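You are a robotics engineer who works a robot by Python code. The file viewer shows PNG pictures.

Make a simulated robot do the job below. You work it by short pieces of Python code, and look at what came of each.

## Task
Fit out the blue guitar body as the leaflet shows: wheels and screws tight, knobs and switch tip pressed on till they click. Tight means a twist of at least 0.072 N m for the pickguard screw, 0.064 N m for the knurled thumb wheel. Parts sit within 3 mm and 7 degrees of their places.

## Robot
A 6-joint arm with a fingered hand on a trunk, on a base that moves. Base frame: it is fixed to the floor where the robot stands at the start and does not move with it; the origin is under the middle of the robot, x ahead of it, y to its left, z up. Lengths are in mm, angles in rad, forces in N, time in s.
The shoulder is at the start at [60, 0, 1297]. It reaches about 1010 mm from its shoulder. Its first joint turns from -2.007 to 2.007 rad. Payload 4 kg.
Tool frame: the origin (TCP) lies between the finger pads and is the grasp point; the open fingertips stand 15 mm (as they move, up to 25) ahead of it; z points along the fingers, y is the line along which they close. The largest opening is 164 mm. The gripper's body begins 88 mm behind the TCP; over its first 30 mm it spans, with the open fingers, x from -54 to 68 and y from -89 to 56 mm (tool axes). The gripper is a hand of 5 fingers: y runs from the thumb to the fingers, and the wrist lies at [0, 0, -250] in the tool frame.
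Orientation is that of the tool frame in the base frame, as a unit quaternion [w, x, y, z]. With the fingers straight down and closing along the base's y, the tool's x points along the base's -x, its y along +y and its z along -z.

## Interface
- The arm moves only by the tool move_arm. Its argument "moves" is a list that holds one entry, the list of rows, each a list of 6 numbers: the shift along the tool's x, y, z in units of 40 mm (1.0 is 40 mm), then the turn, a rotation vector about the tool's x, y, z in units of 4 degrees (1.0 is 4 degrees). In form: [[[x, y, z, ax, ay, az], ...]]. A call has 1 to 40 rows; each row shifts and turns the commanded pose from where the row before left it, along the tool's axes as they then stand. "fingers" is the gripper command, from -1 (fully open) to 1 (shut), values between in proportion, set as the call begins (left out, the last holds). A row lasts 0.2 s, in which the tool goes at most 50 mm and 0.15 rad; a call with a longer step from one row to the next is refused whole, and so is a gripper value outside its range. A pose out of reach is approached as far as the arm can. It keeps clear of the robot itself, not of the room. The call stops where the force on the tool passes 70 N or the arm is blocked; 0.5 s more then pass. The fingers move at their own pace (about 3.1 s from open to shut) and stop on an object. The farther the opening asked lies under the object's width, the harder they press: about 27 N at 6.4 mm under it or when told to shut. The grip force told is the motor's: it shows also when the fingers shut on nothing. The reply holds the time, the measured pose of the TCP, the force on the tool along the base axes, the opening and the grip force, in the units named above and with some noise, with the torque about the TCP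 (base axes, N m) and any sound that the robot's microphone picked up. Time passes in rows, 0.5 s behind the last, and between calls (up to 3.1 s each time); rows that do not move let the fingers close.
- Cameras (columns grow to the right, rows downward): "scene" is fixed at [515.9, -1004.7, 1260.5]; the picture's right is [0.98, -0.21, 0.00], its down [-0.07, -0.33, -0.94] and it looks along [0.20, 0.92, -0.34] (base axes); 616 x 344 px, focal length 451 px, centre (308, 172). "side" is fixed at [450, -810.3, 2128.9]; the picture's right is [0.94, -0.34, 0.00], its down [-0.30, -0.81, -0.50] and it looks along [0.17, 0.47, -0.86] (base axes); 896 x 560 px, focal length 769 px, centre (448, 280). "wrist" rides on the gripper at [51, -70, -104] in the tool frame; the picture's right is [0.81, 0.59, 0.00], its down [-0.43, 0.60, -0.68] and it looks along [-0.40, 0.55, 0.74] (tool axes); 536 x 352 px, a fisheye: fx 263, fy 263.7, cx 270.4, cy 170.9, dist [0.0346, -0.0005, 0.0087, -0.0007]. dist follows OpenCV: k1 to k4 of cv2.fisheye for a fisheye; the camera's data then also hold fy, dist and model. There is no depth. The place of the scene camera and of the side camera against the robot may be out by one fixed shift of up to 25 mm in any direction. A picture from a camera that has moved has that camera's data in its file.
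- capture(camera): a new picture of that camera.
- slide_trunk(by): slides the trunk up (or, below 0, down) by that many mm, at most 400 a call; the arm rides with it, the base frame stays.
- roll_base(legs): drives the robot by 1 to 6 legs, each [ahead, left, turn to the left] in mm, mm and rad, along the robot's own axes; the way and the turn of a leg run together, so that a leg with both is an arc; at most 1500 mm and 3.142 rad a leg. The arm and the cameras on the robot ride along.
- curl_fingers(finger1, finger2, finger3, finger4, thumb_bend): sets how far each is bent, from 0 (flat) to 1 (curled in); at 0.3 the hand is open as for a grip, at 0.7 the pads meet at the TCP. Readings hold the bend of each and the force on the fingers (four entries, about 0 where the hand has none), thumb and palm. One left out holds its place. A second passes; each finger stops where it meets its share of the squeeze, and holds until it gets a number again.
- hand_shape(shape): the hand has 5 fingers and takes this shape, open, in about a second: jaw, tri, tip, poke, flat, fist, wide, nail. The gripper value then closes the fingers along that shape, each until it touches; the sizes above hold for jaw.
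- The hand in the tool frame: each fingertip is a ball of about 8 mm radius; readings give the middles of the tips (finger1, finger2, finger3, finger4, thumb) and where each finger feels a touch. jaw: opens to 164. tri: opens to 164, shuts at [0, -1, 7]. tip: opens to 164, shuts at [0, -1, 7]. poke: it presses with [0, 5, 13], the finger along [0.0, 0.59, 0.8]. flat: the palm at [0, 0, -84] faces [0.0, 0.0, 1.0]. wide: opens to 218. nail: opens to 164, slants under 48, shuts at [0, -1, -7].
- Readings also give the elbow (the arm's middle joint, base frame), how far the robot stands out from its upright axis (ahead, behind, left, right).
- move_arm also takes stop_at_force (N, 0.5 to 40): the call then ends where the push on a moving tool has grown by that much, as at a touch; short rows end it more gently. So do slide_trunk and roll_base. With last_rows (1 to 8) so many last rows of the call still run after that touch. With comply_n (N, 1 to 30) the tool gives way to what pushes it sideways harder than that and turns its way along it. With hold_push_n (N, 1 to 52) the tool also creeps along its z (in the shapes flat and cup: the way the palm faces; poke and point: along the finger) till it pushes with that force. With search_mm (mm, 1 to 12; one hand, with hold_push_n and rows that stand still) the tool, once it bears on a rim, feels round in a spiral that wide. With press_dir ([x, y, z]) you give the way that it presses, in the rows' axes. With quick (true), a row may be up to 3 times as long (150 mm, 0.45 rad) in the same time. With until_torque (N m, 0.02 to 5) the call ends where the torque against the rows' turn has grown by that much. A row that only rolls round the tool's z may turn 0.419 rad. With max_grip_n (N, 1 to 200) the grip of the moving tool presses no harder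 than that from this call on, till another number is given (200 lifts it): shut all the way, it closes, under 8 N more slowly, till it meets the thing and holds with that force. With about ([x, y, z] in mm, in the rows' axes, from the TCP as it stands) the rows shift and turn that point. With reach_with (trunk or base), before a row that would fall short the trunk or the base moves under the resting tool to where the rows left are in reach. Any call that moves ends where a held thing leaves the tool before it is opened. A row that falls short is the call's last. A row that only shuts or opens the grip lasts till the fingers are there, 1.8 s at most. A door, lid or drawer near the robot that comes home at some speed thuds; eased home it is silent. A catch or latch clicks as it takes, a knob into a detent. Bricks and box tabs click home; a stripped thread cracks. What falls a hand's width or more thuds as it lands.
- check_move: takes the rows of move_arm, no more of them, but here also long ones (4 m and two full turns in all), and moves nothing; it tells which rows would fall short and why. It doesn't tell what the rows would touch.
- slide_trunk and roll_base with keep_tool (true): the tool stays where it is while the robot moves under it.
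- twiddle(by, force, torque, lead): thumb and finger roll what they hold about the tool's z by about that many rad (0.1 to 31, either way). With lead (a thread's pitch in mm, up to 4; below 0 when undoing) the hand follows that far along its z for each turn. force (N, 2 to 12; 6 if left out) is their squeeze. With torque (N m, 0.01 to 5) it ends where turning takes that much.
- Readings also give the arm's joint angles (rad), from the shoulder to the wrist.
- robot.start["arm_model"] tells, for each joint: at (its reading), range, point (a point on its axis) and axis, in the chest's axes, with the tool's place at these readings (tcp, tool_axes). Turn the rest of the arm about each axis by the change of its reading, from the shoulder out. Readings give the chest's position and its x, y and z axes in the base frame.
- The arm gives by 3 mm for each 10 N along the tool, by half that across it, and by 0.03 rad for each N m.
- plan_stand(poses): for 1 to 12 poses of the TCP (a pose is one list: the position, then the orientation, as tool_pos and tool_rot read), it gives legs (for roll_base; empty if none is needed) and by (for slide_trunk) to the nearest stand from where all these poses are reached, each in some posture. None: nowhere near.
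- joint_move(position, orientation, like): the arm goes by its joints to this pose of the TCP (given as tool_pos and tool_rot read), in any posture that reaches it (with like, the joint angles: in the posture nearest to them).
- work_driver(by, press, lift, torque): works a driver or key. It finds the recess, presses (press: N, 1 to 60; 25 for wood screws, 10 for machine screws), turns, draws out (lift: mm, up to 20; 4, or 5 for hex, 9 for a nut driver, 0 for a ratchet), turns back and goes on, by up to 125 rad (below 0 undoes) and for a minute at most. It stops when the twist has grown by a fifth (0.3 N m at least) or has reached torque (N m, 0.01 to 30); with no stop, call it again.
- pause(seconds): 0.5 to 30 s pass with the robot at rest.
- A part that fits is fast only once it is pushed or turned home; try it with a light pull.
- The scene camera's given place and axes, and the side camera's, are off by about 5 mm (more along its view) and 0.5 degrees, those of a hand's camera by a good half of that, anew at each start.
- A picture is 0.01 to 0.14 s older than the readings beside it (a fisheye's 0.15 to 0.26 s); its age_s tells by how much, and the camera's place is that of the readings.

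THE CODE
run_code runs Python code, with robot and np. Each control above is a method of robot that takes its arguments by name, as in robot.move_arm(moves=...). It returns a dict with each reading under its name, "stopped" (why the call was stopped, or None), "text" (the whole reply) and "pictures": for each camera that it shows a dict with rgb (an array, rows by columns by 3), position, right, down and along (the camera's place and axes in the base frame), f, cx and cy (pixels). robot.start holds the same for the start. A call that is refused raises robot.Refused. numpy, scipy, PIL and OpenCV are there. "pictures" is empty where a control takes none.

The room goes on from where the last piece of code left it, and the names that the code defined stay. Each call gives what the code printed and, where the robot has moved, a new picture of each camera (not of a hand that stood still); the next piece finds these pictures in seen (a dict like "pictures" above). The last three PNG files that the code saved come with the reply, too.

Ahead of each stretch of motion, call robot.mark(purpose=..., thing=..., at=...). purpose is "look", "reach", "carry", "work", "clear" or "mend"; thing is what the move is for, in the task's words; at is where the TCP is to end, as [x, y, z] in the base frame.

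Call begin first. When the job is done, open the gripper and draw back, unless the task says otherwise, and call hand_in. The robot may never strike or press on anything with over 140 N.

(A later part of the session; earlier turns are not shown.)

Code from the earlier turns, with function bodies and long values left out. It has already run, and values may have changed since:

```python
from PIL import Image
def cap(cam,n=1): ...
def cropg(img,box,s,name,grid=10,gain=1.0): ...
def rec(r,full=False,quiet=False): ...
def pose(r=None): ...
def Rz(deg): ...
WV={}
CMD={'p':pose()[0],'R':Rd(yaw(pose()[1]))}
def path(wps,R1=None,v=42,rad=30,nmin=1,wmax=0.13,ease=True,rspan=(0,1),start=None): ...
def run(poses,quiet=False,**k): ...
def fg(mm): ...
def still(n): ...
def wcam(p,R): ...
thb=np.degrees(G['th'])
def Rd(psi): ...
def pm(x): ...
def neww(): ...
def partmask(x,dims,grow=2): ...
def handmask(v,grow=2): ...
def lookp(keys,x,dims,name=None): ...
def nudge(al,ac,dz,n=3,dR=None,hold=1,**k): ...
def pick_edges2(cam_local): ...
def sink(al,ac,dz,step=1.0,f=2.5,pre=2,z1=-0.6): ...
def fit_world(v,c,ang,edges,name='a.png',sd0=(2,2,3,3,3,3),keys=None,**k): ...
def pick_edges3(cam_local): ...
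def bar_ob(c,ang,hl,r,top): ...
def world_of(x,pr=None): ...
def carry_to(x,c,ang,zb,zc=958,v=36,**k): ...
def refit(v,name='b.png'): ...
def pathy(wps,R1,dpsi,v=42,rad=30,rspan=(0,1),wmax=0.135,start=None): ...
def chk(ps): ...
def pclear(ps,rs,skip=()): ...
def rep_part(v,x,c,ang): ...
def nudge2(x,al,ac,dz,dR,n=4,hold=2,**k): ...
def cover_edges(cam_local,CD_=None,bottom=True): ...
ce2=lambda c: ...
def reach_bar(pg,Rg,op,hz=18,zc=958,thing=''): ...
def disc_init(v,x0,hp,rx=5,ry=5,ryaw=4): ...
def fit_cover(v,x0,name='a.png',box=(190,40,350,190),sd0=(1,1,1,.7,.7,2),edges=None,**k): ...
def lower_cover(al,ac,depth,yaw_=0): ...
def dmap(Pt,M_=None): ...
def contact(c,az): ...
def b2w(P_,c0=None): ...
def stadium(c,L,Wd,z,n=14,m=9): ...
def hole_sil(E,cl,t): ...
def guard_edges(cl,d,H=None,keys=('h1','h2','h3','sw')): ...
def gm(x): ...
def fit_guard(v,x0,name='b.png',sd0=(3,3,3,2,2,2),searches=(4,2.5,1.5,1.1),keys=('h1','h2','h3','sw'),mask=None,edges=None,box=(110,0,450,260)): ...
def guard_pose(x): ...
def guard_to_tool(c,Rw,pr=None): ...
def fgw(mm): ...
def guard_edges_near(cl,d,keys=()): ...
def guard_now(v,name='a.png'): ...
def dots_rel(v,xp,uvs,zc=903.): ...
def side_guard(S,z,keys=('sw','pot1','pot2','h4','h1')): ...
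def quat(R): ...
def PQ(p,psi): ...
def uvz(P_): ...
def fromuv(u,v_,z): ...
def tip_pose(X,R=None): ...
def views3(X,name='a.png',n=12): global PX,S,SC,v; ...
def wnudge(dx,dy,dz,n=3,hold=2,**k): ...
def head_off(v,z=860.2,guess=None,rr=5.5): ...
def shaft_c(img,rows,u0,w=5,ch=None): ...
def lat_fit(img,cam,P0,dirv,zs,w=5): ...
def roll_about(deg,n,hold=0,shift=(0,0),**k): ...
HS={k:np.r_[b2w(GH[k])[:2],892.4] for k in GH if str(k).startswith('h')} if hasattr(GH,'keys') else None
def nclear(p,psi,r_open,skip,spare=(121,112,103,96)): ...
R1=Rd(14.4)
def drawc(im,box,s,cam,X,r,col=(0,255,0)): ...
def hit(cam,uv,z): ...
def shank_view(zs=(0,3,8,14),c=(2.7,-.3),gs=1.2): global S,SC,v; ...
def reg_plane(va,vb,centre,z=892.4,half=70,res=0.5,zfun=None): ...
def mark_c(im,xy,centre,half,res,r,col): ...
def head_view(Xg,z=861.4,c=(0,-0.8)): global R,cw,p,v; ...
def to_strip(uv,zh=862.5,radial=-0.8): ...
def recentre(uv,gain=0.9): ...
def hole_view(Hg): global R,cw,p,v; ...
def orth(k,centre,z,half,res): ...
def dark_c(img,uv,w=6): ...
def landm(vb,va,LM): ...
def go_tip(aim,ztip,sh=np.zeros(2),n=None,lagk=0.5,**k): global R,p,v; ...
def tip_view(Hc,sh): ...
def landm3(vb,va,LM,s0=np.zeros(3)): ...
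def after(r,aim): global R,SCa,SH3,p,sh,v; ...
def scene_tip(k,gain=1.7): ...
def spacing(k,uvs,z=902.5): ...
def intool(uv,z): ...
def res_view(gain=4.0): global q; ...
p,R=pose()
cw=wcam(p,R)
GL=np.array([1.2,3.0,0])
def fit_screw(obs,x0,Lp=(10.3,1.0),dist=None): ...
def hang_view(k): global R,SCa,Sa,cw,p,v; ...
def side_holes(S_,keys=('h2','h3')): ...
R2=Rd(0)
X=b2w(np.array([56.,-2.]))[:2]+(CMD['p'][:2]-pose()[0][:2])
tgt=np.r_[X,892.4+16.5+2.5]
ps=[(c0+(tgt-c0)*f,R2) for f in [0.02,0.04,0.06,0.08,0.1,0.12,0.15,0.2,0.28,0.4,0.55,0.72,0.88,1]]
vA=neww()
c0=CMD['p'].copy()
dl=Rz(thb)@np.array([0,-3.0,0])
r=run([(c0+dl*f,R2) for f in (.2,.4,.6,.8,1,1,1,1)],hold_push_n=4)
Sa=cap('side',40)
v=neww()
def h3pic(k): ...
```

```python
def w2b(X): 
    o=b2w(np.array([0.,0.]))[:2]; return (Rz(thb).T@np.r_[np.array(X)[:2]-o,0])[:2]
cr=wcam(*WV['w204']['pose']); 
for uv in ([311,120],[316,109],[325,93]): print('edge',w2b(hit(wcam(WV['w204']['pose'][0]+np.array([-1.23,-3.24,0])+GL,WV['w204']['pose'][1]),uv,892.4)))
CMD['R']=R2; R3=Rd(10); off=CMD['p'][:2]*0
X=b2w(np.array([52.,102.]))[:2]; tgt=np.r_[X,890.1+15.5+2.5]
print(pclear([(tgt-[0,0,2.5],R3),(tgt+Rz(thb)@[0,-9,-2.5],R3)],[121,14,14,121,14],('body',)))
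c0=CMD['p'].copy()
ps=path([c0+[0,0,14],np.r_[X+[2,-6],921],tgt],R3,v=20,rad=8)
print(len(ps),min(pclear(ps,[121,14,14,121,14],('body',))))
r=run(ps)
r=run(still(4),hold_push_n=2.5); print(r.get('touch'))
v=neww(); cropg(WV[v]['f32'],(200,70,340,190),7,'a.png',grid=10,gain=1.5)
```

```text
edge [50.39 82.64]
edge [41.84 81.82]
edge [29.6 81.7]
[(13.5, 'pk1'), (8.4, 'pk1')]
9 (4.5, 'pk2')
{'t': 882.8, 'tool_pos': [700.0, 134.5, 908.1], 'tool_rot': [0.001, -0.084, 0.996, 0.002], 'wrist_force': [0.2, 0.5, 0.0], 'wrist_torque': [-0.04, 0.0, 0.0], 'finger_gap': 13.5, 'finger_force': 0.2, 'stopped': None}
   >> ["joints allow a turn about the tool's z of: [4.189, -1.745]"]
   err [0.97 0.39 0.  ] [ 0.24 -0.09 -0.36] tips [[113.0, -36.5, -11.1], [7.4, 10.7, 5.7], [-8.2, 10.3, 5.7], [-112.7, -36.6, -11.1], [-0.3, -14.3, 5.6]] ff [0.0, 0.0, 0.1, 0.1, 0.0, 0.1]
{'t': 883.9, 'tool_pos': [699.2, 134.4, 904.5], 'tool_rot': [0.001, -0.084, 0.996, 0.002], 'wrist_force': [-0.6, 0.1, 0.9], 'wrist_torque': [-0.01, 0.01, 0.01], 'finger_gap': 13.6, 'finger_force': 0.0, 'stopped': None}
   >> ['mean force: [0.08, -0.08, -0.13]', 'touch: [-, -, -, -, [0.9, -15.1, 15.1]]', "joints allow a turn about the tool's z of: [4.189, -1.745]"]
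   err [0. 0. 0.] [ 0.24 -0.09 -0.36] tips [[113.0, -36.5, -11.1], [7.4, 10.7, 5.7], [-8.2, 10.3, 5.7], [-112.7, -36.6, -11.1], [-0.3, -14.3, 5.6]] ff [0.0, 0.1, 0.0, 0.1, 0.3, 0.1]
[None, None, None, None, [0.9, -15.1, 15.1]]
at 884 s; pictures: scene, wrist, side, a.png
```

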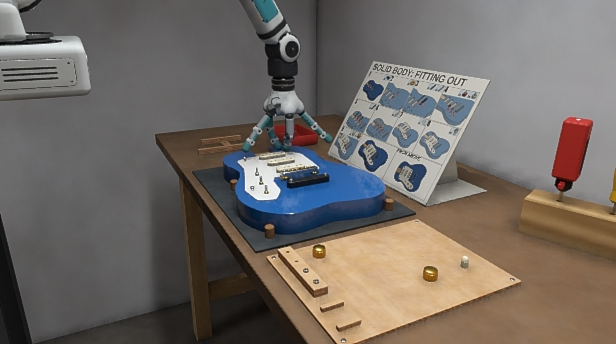

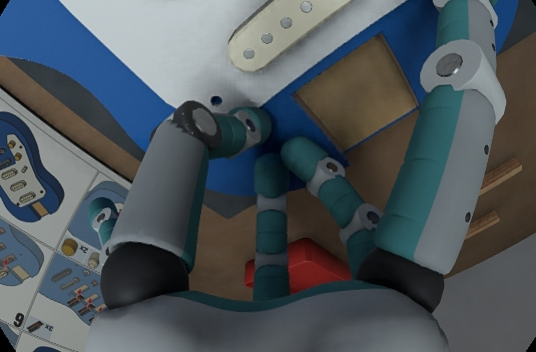

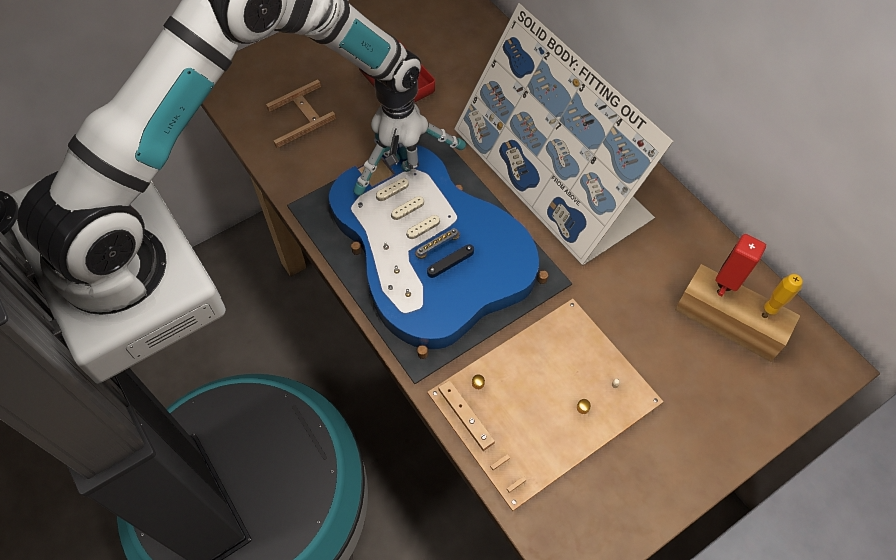

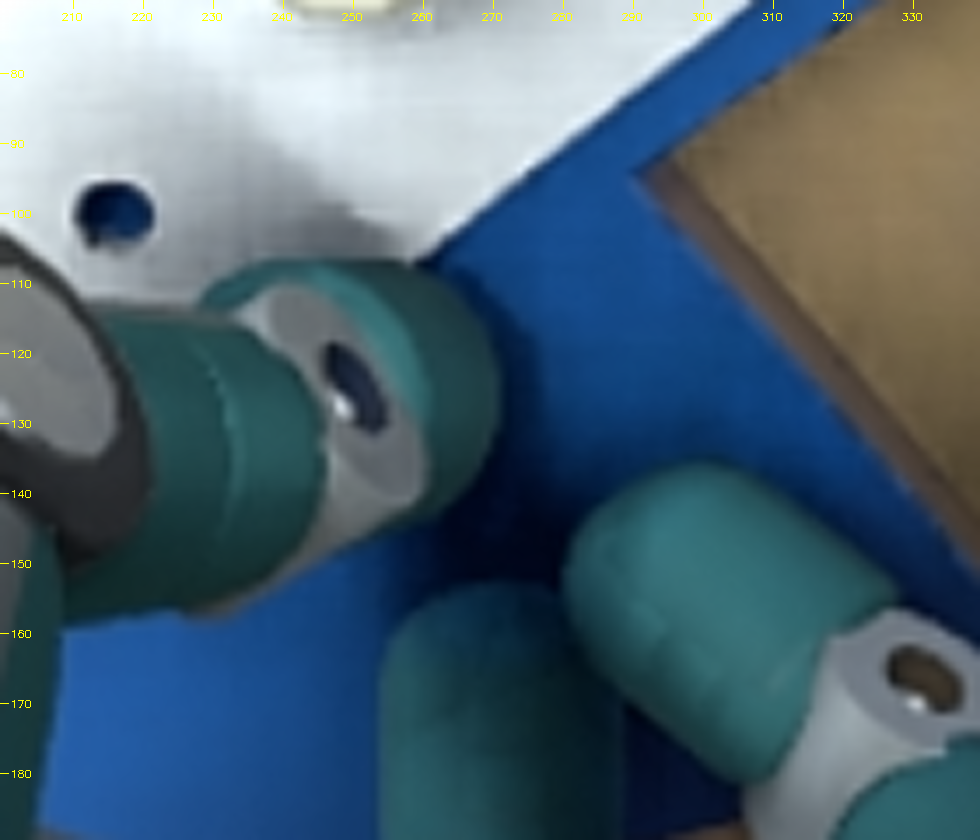

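```python
vA=v
def hpic(k,h):
    c=wcam(*WV[k]['pose']); uv=dark_c(WV[k]['f32'],np.round(c.proj(HS[h])),9); uv=dark_c(WV[k]['f32'],np.round(uv),9).astype(int)
    return cropg(WV[k]['f32'],(uv[0]-11,uv[1]-11,uv[0]+11,uv[1]+11),20,None,grid=2,gain=1.8)
CMD['R']=R3; c0=CMD['p'].copy(); dl=Rz(thb)@np.array([0,-3.0,0])
r=run([(c0+dl*f+[0,0,-0.4],R3) for f in (.2,.4,.6,.8,1,1,1)]); print(r.get('touch'))
Sa=cap('side',40); side_holes(Sa); v=neww()
Image.fromarray(np.hstack([hpic(k,'h2') for k in (vA,v)])).save('b.png')
```

```text
{'t': 885.8, 'tool_pos': [700.1, 132.8, 904.7], 'tool_rot': [0.001, -0.084, 0.996, 0.002], 'wrist_force': [-0.3, 0.7, 2.8], 'wrist_torque': [0.0, 0.01, 0.0], 'finger_gap': 13.1, 'finger_force': 0.0, 'stopped': None}
   >> ['mean force: [-0.6, 0.63, 2.23]', 'touch: [-, -, [-7.8, 9.5, 14.8], -, [1.1, -14.5, 15.0]]', "joints allow a turn about the tool's z of: [4.189, -1.745]"]
   err [0.15 1.31 0.6 ] [ 0.24 -0.09 -0.36] tips [[113.0, -36.5, -11.1], [7.4, 10.7, 5.7], [-8.2, 10.3, 5.7], [-112.7, -36.6, -11.1], [0.8, -13.2, 6.3]] ff [0.0, 0.0, 0.6, 0.1, 1.9, 0.0]
[None, None, [-7.8, 9.5, 14.8], None, [1.1, -14.5, 15.0]]
h2 [415.9  174.72] [413.   172.21] offset xy [-3.7   6.89] uv [-1.87  7.6 ]
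h3 [449.1  217.45] [448.96 216.05] offset xy [0.54 2.27] uv [1.08 2.06]
at 886 s; pictures: scene, wrist, side, a.png, b.png
```

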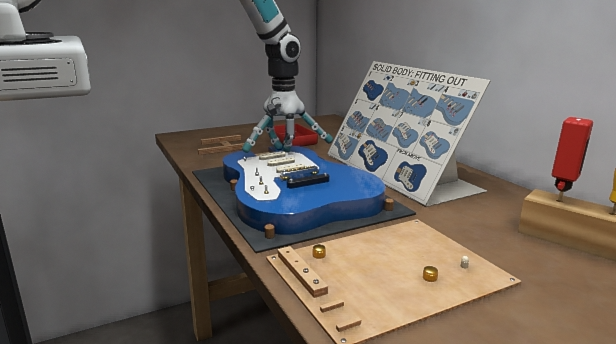

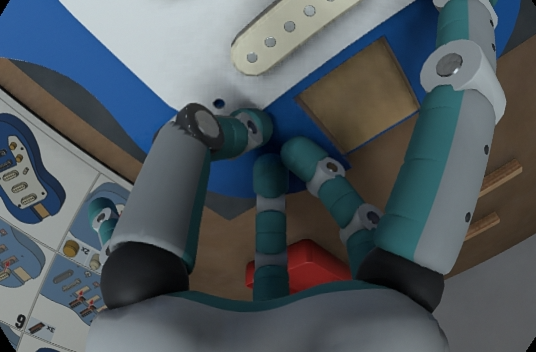

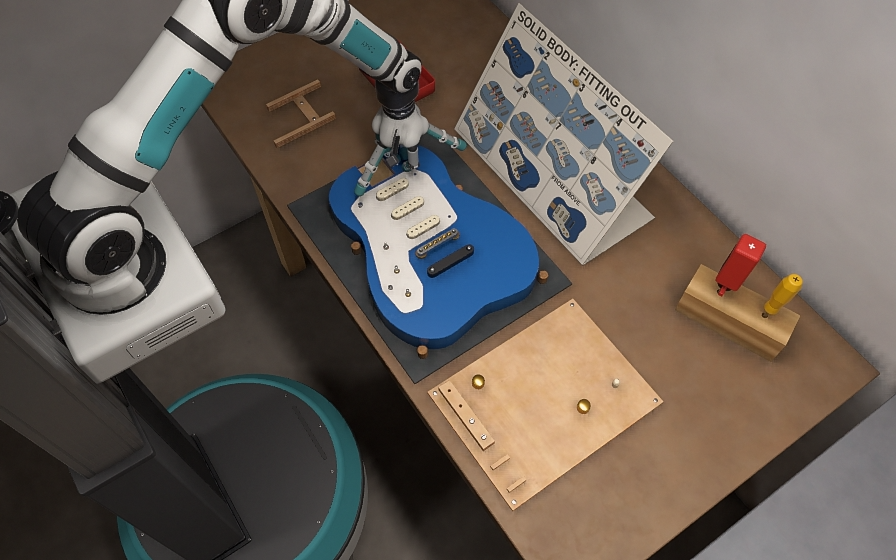

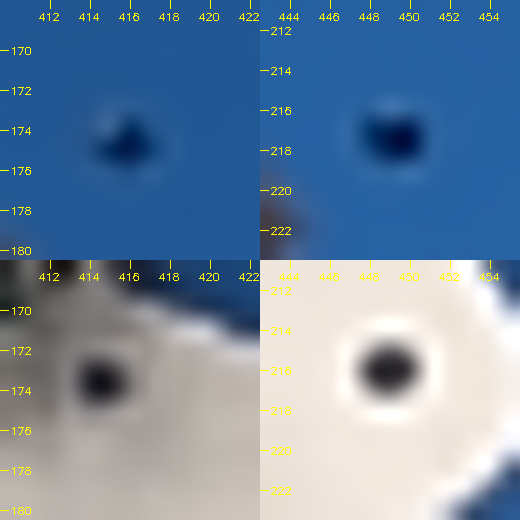

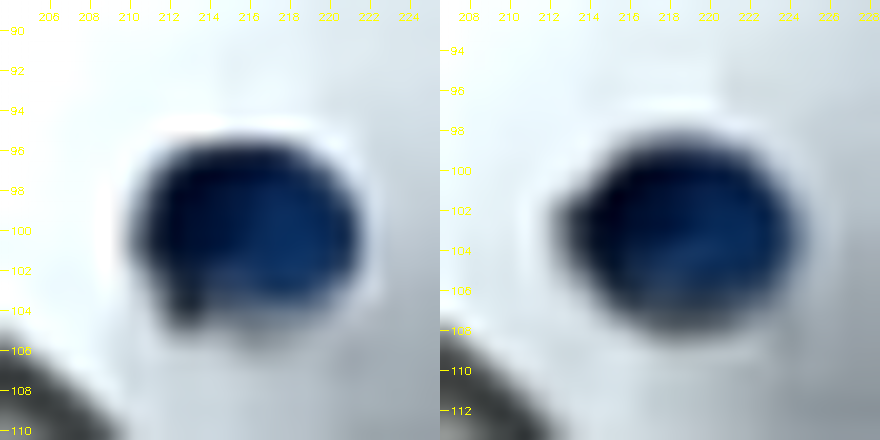

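```python
def push_guard(d):
    global v,Sa
    c0=CMD['p'].copy(); dl=Rz(thb)@np.array([0,-d,0])
    r=run([(c0+dl*f,R3) for f in (.25,.5,.75,1,1,1)]); print(r.get('touch'))
    Sa=cap('side',40); side_holes(Sa); v=neww()
    Image.fromarray(np.hstack([hpic(k,'h2') for k in (vA,v)])).save('b.png')
push_guard(3)
```

```text
{'t': 887.5, 'tool_pos': [700.4, 129.4, 905.4], 'tool_rot': [0.001, -0.085, 0.996, 0.001], 'wrist_force': [-1.0, -0.3, 4.0], 'wrist_torque': [-0.03, 0.04, -0.02], 'finger_gap': 12.6, 'finger_force': 0.1, 'stopped': None}
   >> ['mean force: [-0.37, -0.17, 3.49]', 'touch: [-, [5.6, 11.0, 14.7], -, -, [1.7, -14.9, 14.0]]', "joints allow a turn about the tool's z of: [4.189, -1.745]"]
   err [-0.29  0.81  1.3 ] [ 0.12 -0.1  -0.24] tips [[113.0, -36.5, -11.1], [7.4, 10.7, 5.7], [-8.2, 10.3, 5.7], [-112.7, -36.6, -11.1], [0.8, -13.2, 6.3]] ff [0.0, 0.4, 0.0, 0.0, 3.5, 0.0]
[None, [5.6, 11.0, 14.7], None, None, [1.7, -14.9, 14.0]]
h2 [415.9  174.72] [414.07 173.31] offset xy [-2.58  3.54] uv [-1.62  4.08]
h3 [449.1  217.45] [449.22 217.36] offset xy [-0.06 -0.79] uv [-0.26 -0.75]
at 887 s; pictures: scene, wrist, side, a.png, b.png
```

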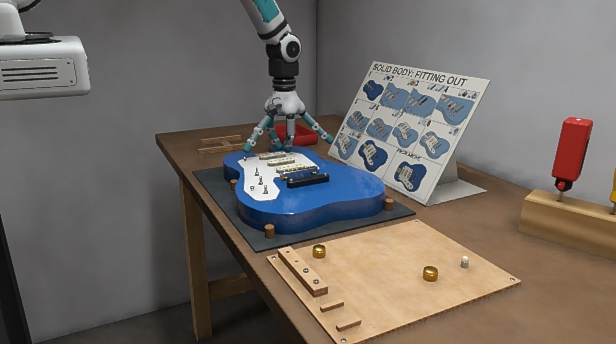

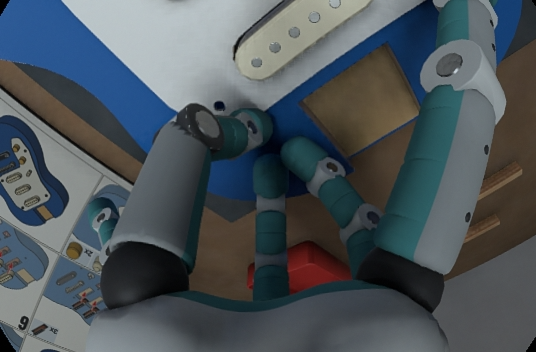

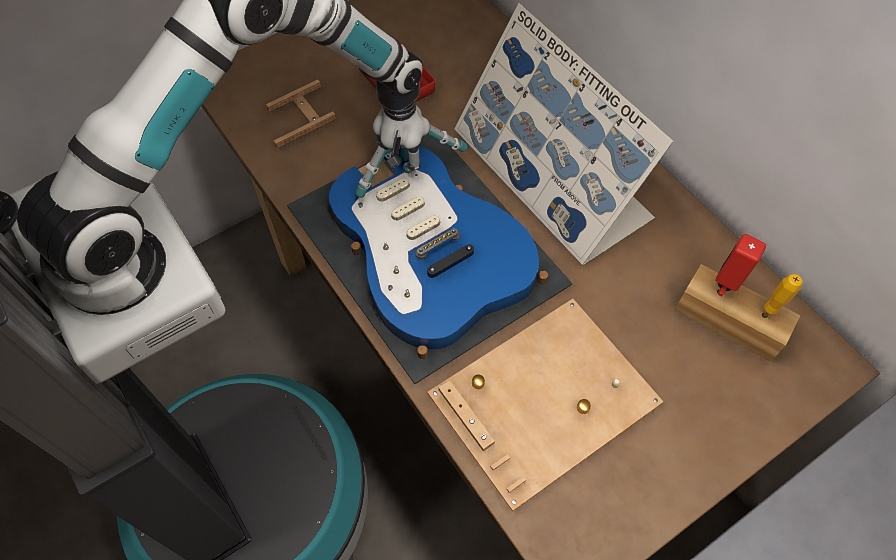

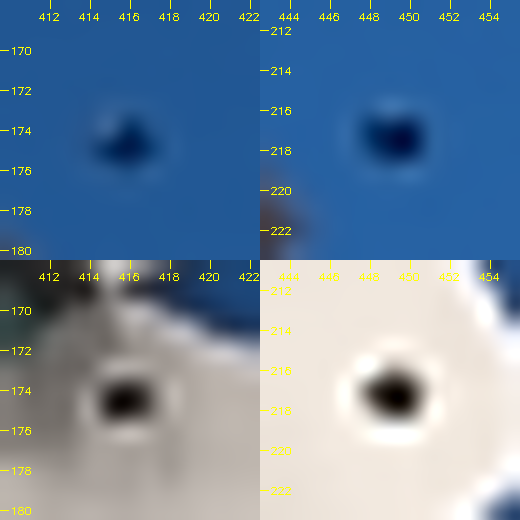

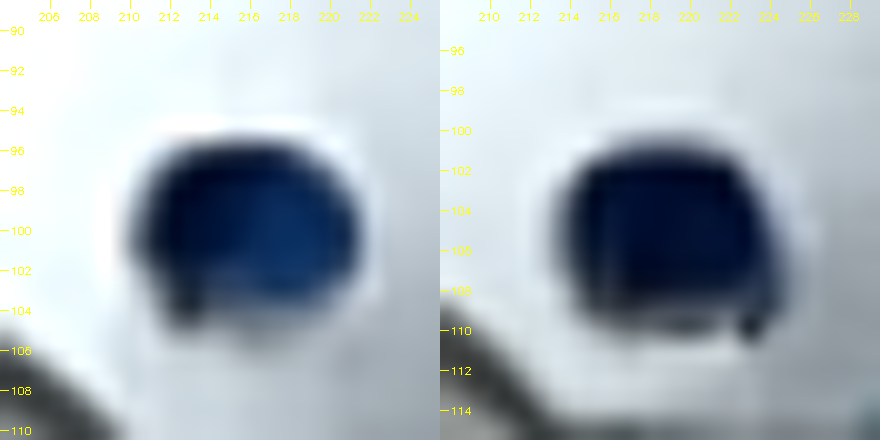

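```python
ST=np.array([0.3,-1.0,13.3])
vdir=Rz(thb)@np.array([0,1.,0])
robot.mark(purpose='clear',thing='pickguard',at=[700,120,945])
c0=CMD['p'].copy()
ps=[(c0+vdir*1.5+[0,0,2.0],CMD['R'])]
ps+=path([c0+vdir*2+[0,0,22],[698,115,947]],CMD['R'],v=14,rad=10,start=(ps[0][0],CMD['R']))
run(ps,quiet=True)
rec(robot.hand_shape(shape='nail'),quiet=True)
s3=np.array([642.5,-409.3])
tgt=np.r_[s3-(R1@np.array([0,-0.8,0]))[:2],868]
robot.mark(purpose='reach',thing='pickguard screw',at=[float(x) for x in np.r_[tgt[:2],861]])
ps=path([[655,-270,945],np.r_[tgt[:2]+[0,10],900],tgt],R1,v=42,rad=50)
print(len(ps))
r=run(ps+[ps[-1]]*2,fingers=fg(17))
head_view(s3)
```

```text
16
{'t': 894.4, 'tool_pos': [641.2, -409.3, 866.9], 'tool_rot': [0.0, -0.122, 0.993, 0.003], 'wrist_force': [-0.3, 0.2, -0.4], 'wrist_torque': [-0.01, 0.05, 0.0], 'finger_gap': 17.0, 'finger_force': 0.1, 'stopped': None}
   >> ['mean force: [0.01, -0.04, -0.1]', "joints allow a turn about the tool's z of: [5.411, -0.524]"]
   err [-1.1  -0.77 -1.1 ] [ 0.34  0.04 -0.39] tips [[112.6, -37.0, -11.1], [9.7, 13.6, -6.5], [-10.4, 13.3, -6.3], [-112.7, -36.6, -11.1], [-0.5, -16.8, -6.9]] ff [0.1, 0.0, 0.0, 0.0, 0.1, 0.0]
centre px [269.71 146.82]
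at 894 s; pictures: scene, wrist, side, a.png
```

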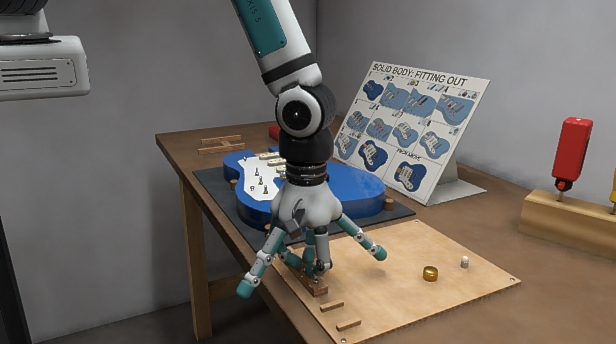

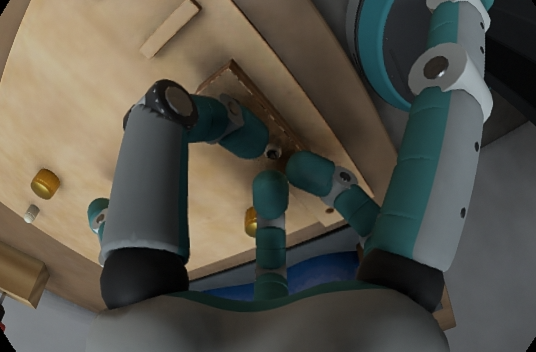

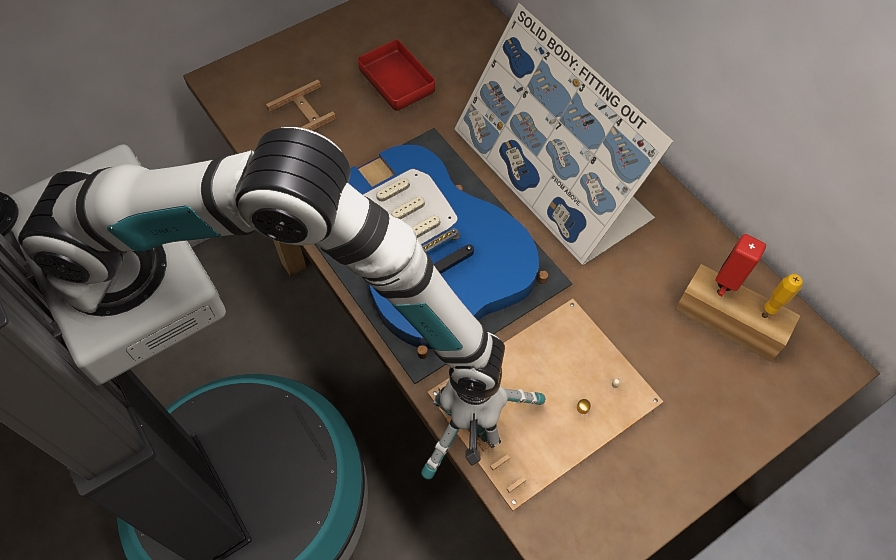

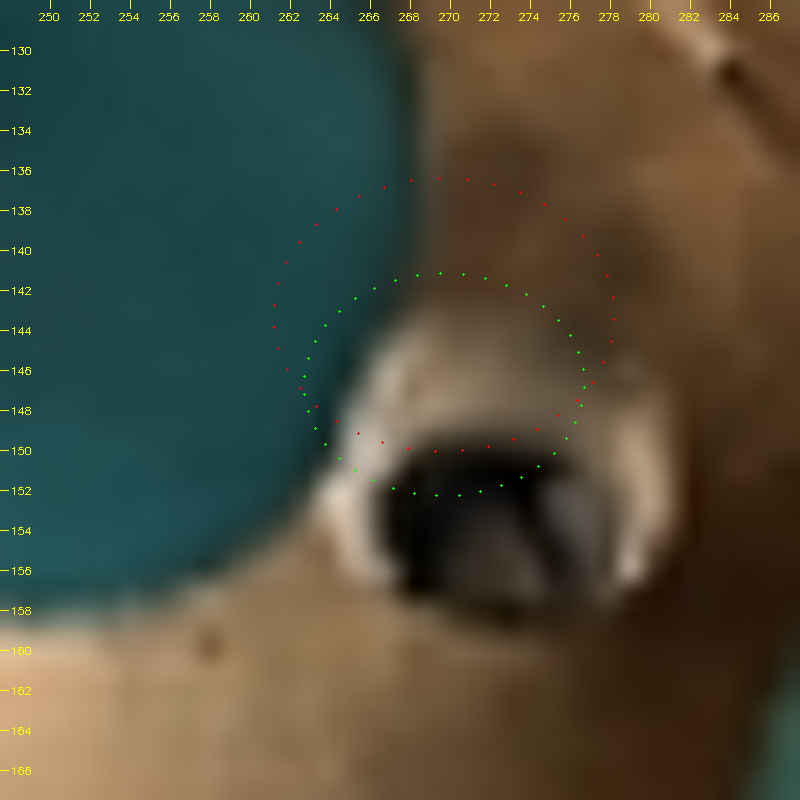

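```python
X=hit(cw,(272.3,154.2),862.3); want=X[:2]-(R@np.array([0,-0.8,0]))[:2]; dl=(want-p[:2]); print(X,dl)
rad_=(p[:2]-np.array([197,-140.])); rad_/=np.linalg.norm(rad_)
dl=dl*0.9-0.8*rad_*0.6; print(dl)
c0=CMD['p'].copy(); dz=c0[2]-861.0
ps=[(c0+np.r_[dl*min(1,(i+1)/2),-dz*f],CMD['R']) for i,f in enumerate((.3,.6,.85,1))]
run(ps,quiet=True); r=run(still(3),hold_push_n=3); print(r.get('touch')); head_view(X,z=pose()[0][2]+2.8)
```

```text
[ 641.76 -405.44  862.3 ] [0.36 4.63]
[-0.08  4.42]
{'t': 896.3, 'tool_pos': [640.7, -403.2, 860.0], 'tool_rot': [0.0, -0.122, 0.993, 0.003], 'wrist_force': [-0.8, -0.3, 2.3], 'wrist_torque': [0.0, -0.04, -0.04], 'finger_gap': 17.3, 'finger_force': 0.1, 'stopped': None}
   >> ['mean force: [-0.5, 0.08, 3.1]', 'touch: [-, -, [-9.8, 13.0, -0.3], -, [0.3, -15.7, 0.2]]', "joints allow a turn about the tool's z of: [5.411, -0.524]"]
   err [0. 0. 0.] [ 0.34  0.04 -0.39] tips [[112.6, -37.0, -11.1], [10.4, 13.5, -8.0], [-10.4, 13.3, -6.3], [-112.7, -36.6, -11.1], [-0.1, -15.2, -7.9]] ff [0.1, 0.3, 1.1, 0.0, 1.5, 0.0]
[None, None, [-9.8, 13.0, -0.3], None, [0.3, -15.7, 0.2]]
centre px [269.74 156.63]
at 896 s; pictures: scene, wrist, side, a.png
```

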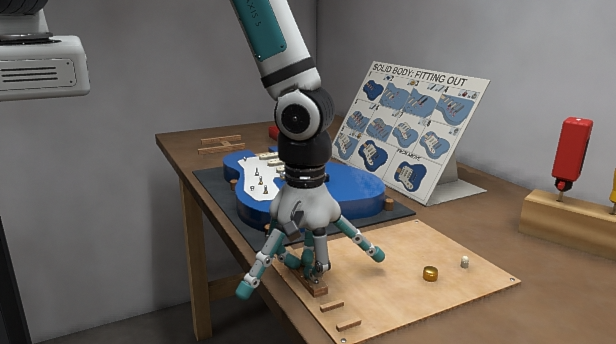

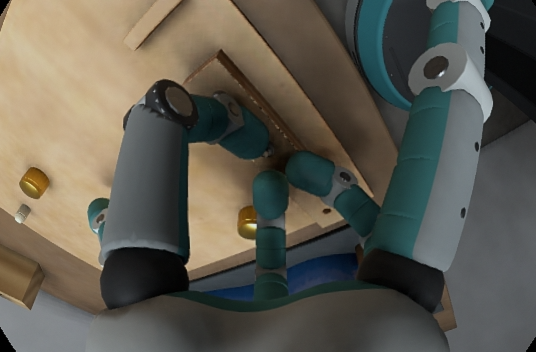

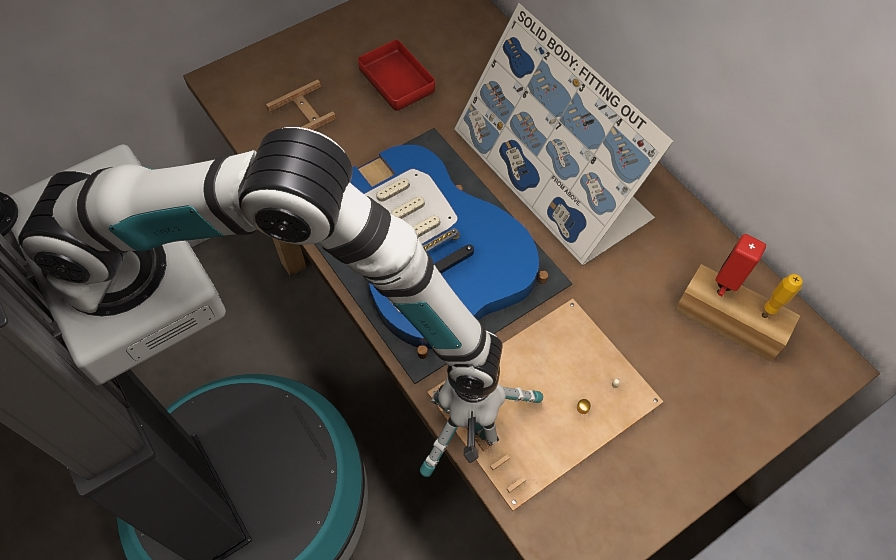

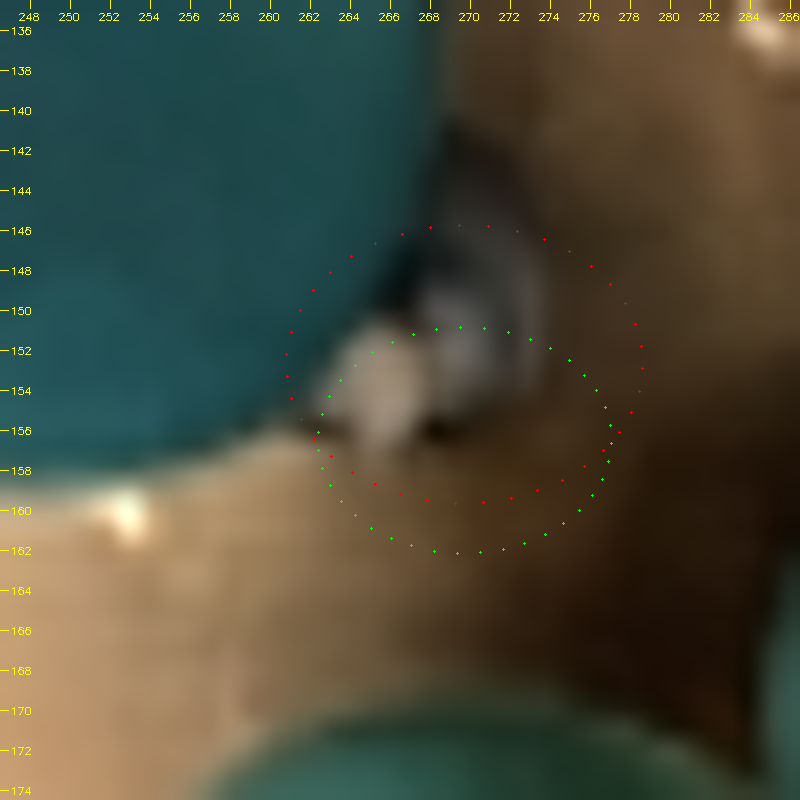

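```python
recentre((265.2,151.0),gain=0.8)
```

```text
dl [ 0.58 -3.46]
{'t': 897.4, 'tool_pos': [641.2, -406.8, 859.8], 'tool_rot': [0.001, -0.122, 0.993, 0.003], 'wrist_force': [-0.6, 0.6, 2.6], 'wrist_torque': [0.0, 0.01, 0.02], 'finger_gap': 17.7, 'finger_force': 0.0, 'stopped': None}
   >> ['touch: [-, [9.4, 13.6, -0.2], [-9.0, 13.2, -0.1], -, [0.8, -16.9, 0.0]]', "joints allow a turn about the tool's z of: [5.411, -0.524]"]
   err [0. 0. 0.] [ 0.36 -0.07 -0.39] tips [[112.6, -37.0, -11.1], [9.7, 14.2, -8.0], [-9.0, 13.1, -7.8], [-112.7, -36.6, -11.1], [-0.1, -15.2, -7.9]] ff [0.1, 0.4, 0.5, 0.0, 1.4, 0.0]
[None, [9.4, 13.6, -0.2], [-9.0, 13.2, -0.1], None, [0.8, -16.9, 0.0]]
centre px [269.73 156.63]
at 897 s; pictures: scene, wrist, side, a.png
```

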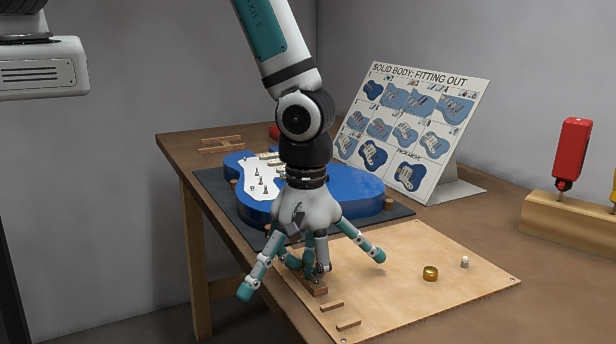

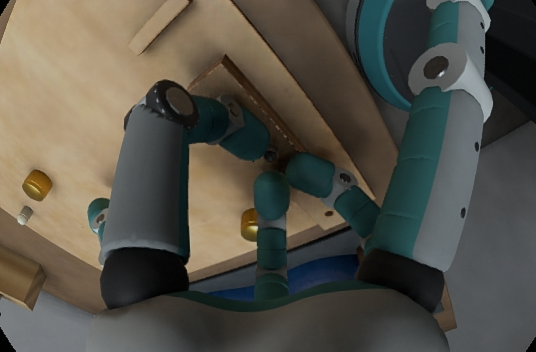

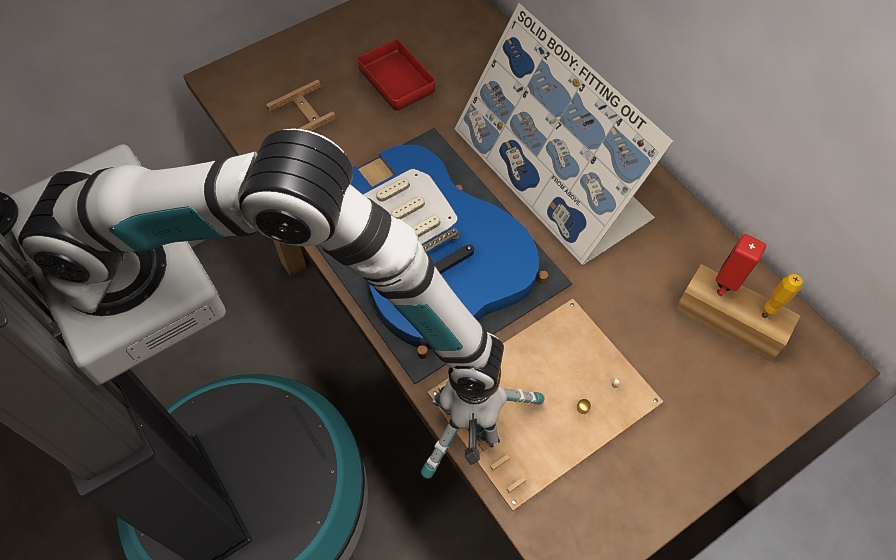

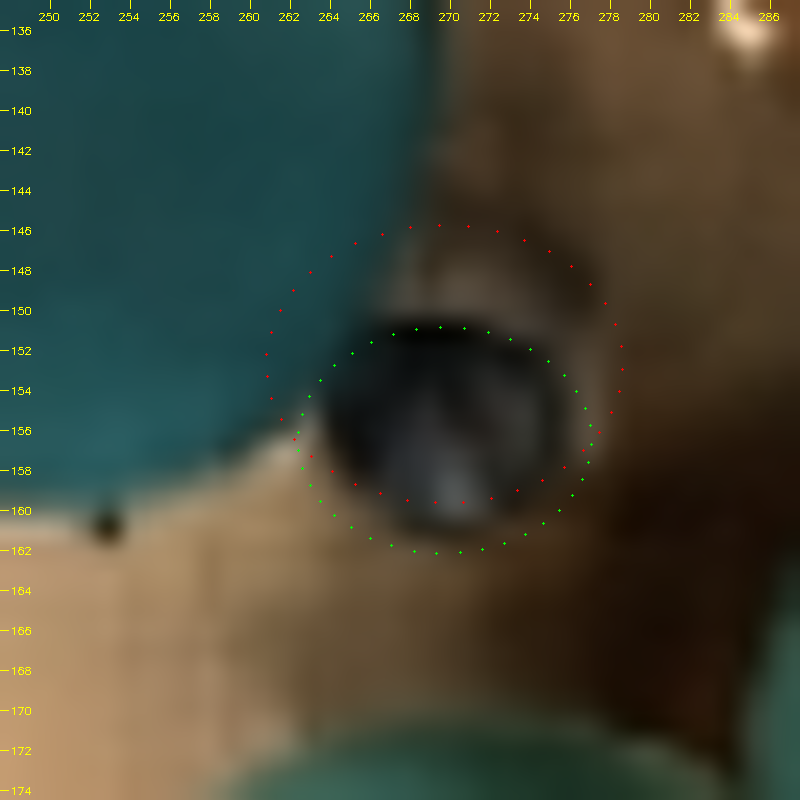

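```python
r=run(still(6),fingers=1,max_grip_n=5,hold_push_n=3); print(r.get('touch'))
head_view(pose()[0],z=pose()[0][2]+2.8)
```

```text
{'t': 899.1, 'tool_pos': [642.3, -407.3, 861.7], 'tool_rot': [0.0, -0.122, 0.993, 0.002], 'wrist_force': [0.0, -0.5, 3.8], 'wrist_torque': [-0.01, -0.01, -0.02], 'finger_gap': 2.9, 'finger_force': 5.1, 'stopped': None}
   >> ['mean force: [-0.4, 0.41, 4.25]', 'touch: [-, -, -, -, [0.8, -6.0, -1.1]]', "joints allow a turn about the tool's z of: [5.411, -0.524]"]
   err [0. 0. 0.] [ 0.23  0.03 -0.39] tips [[100.9, -32.9, -1.1], [6.1, 5.7, -7.2], [-6.3, 5.6, -7.2], [-98.8, -31.9, -0.3], [-0.1, -11.9, -8.2]] ff [0.0, 0.1, 0.0, 0.0, 6.4, 0.0]
[None, None, None, None, [0.8, -6.0, -1.1]]
centre px [269.74 156.62]
at 899 s; pictures: scene, wrist, side, a.png
```

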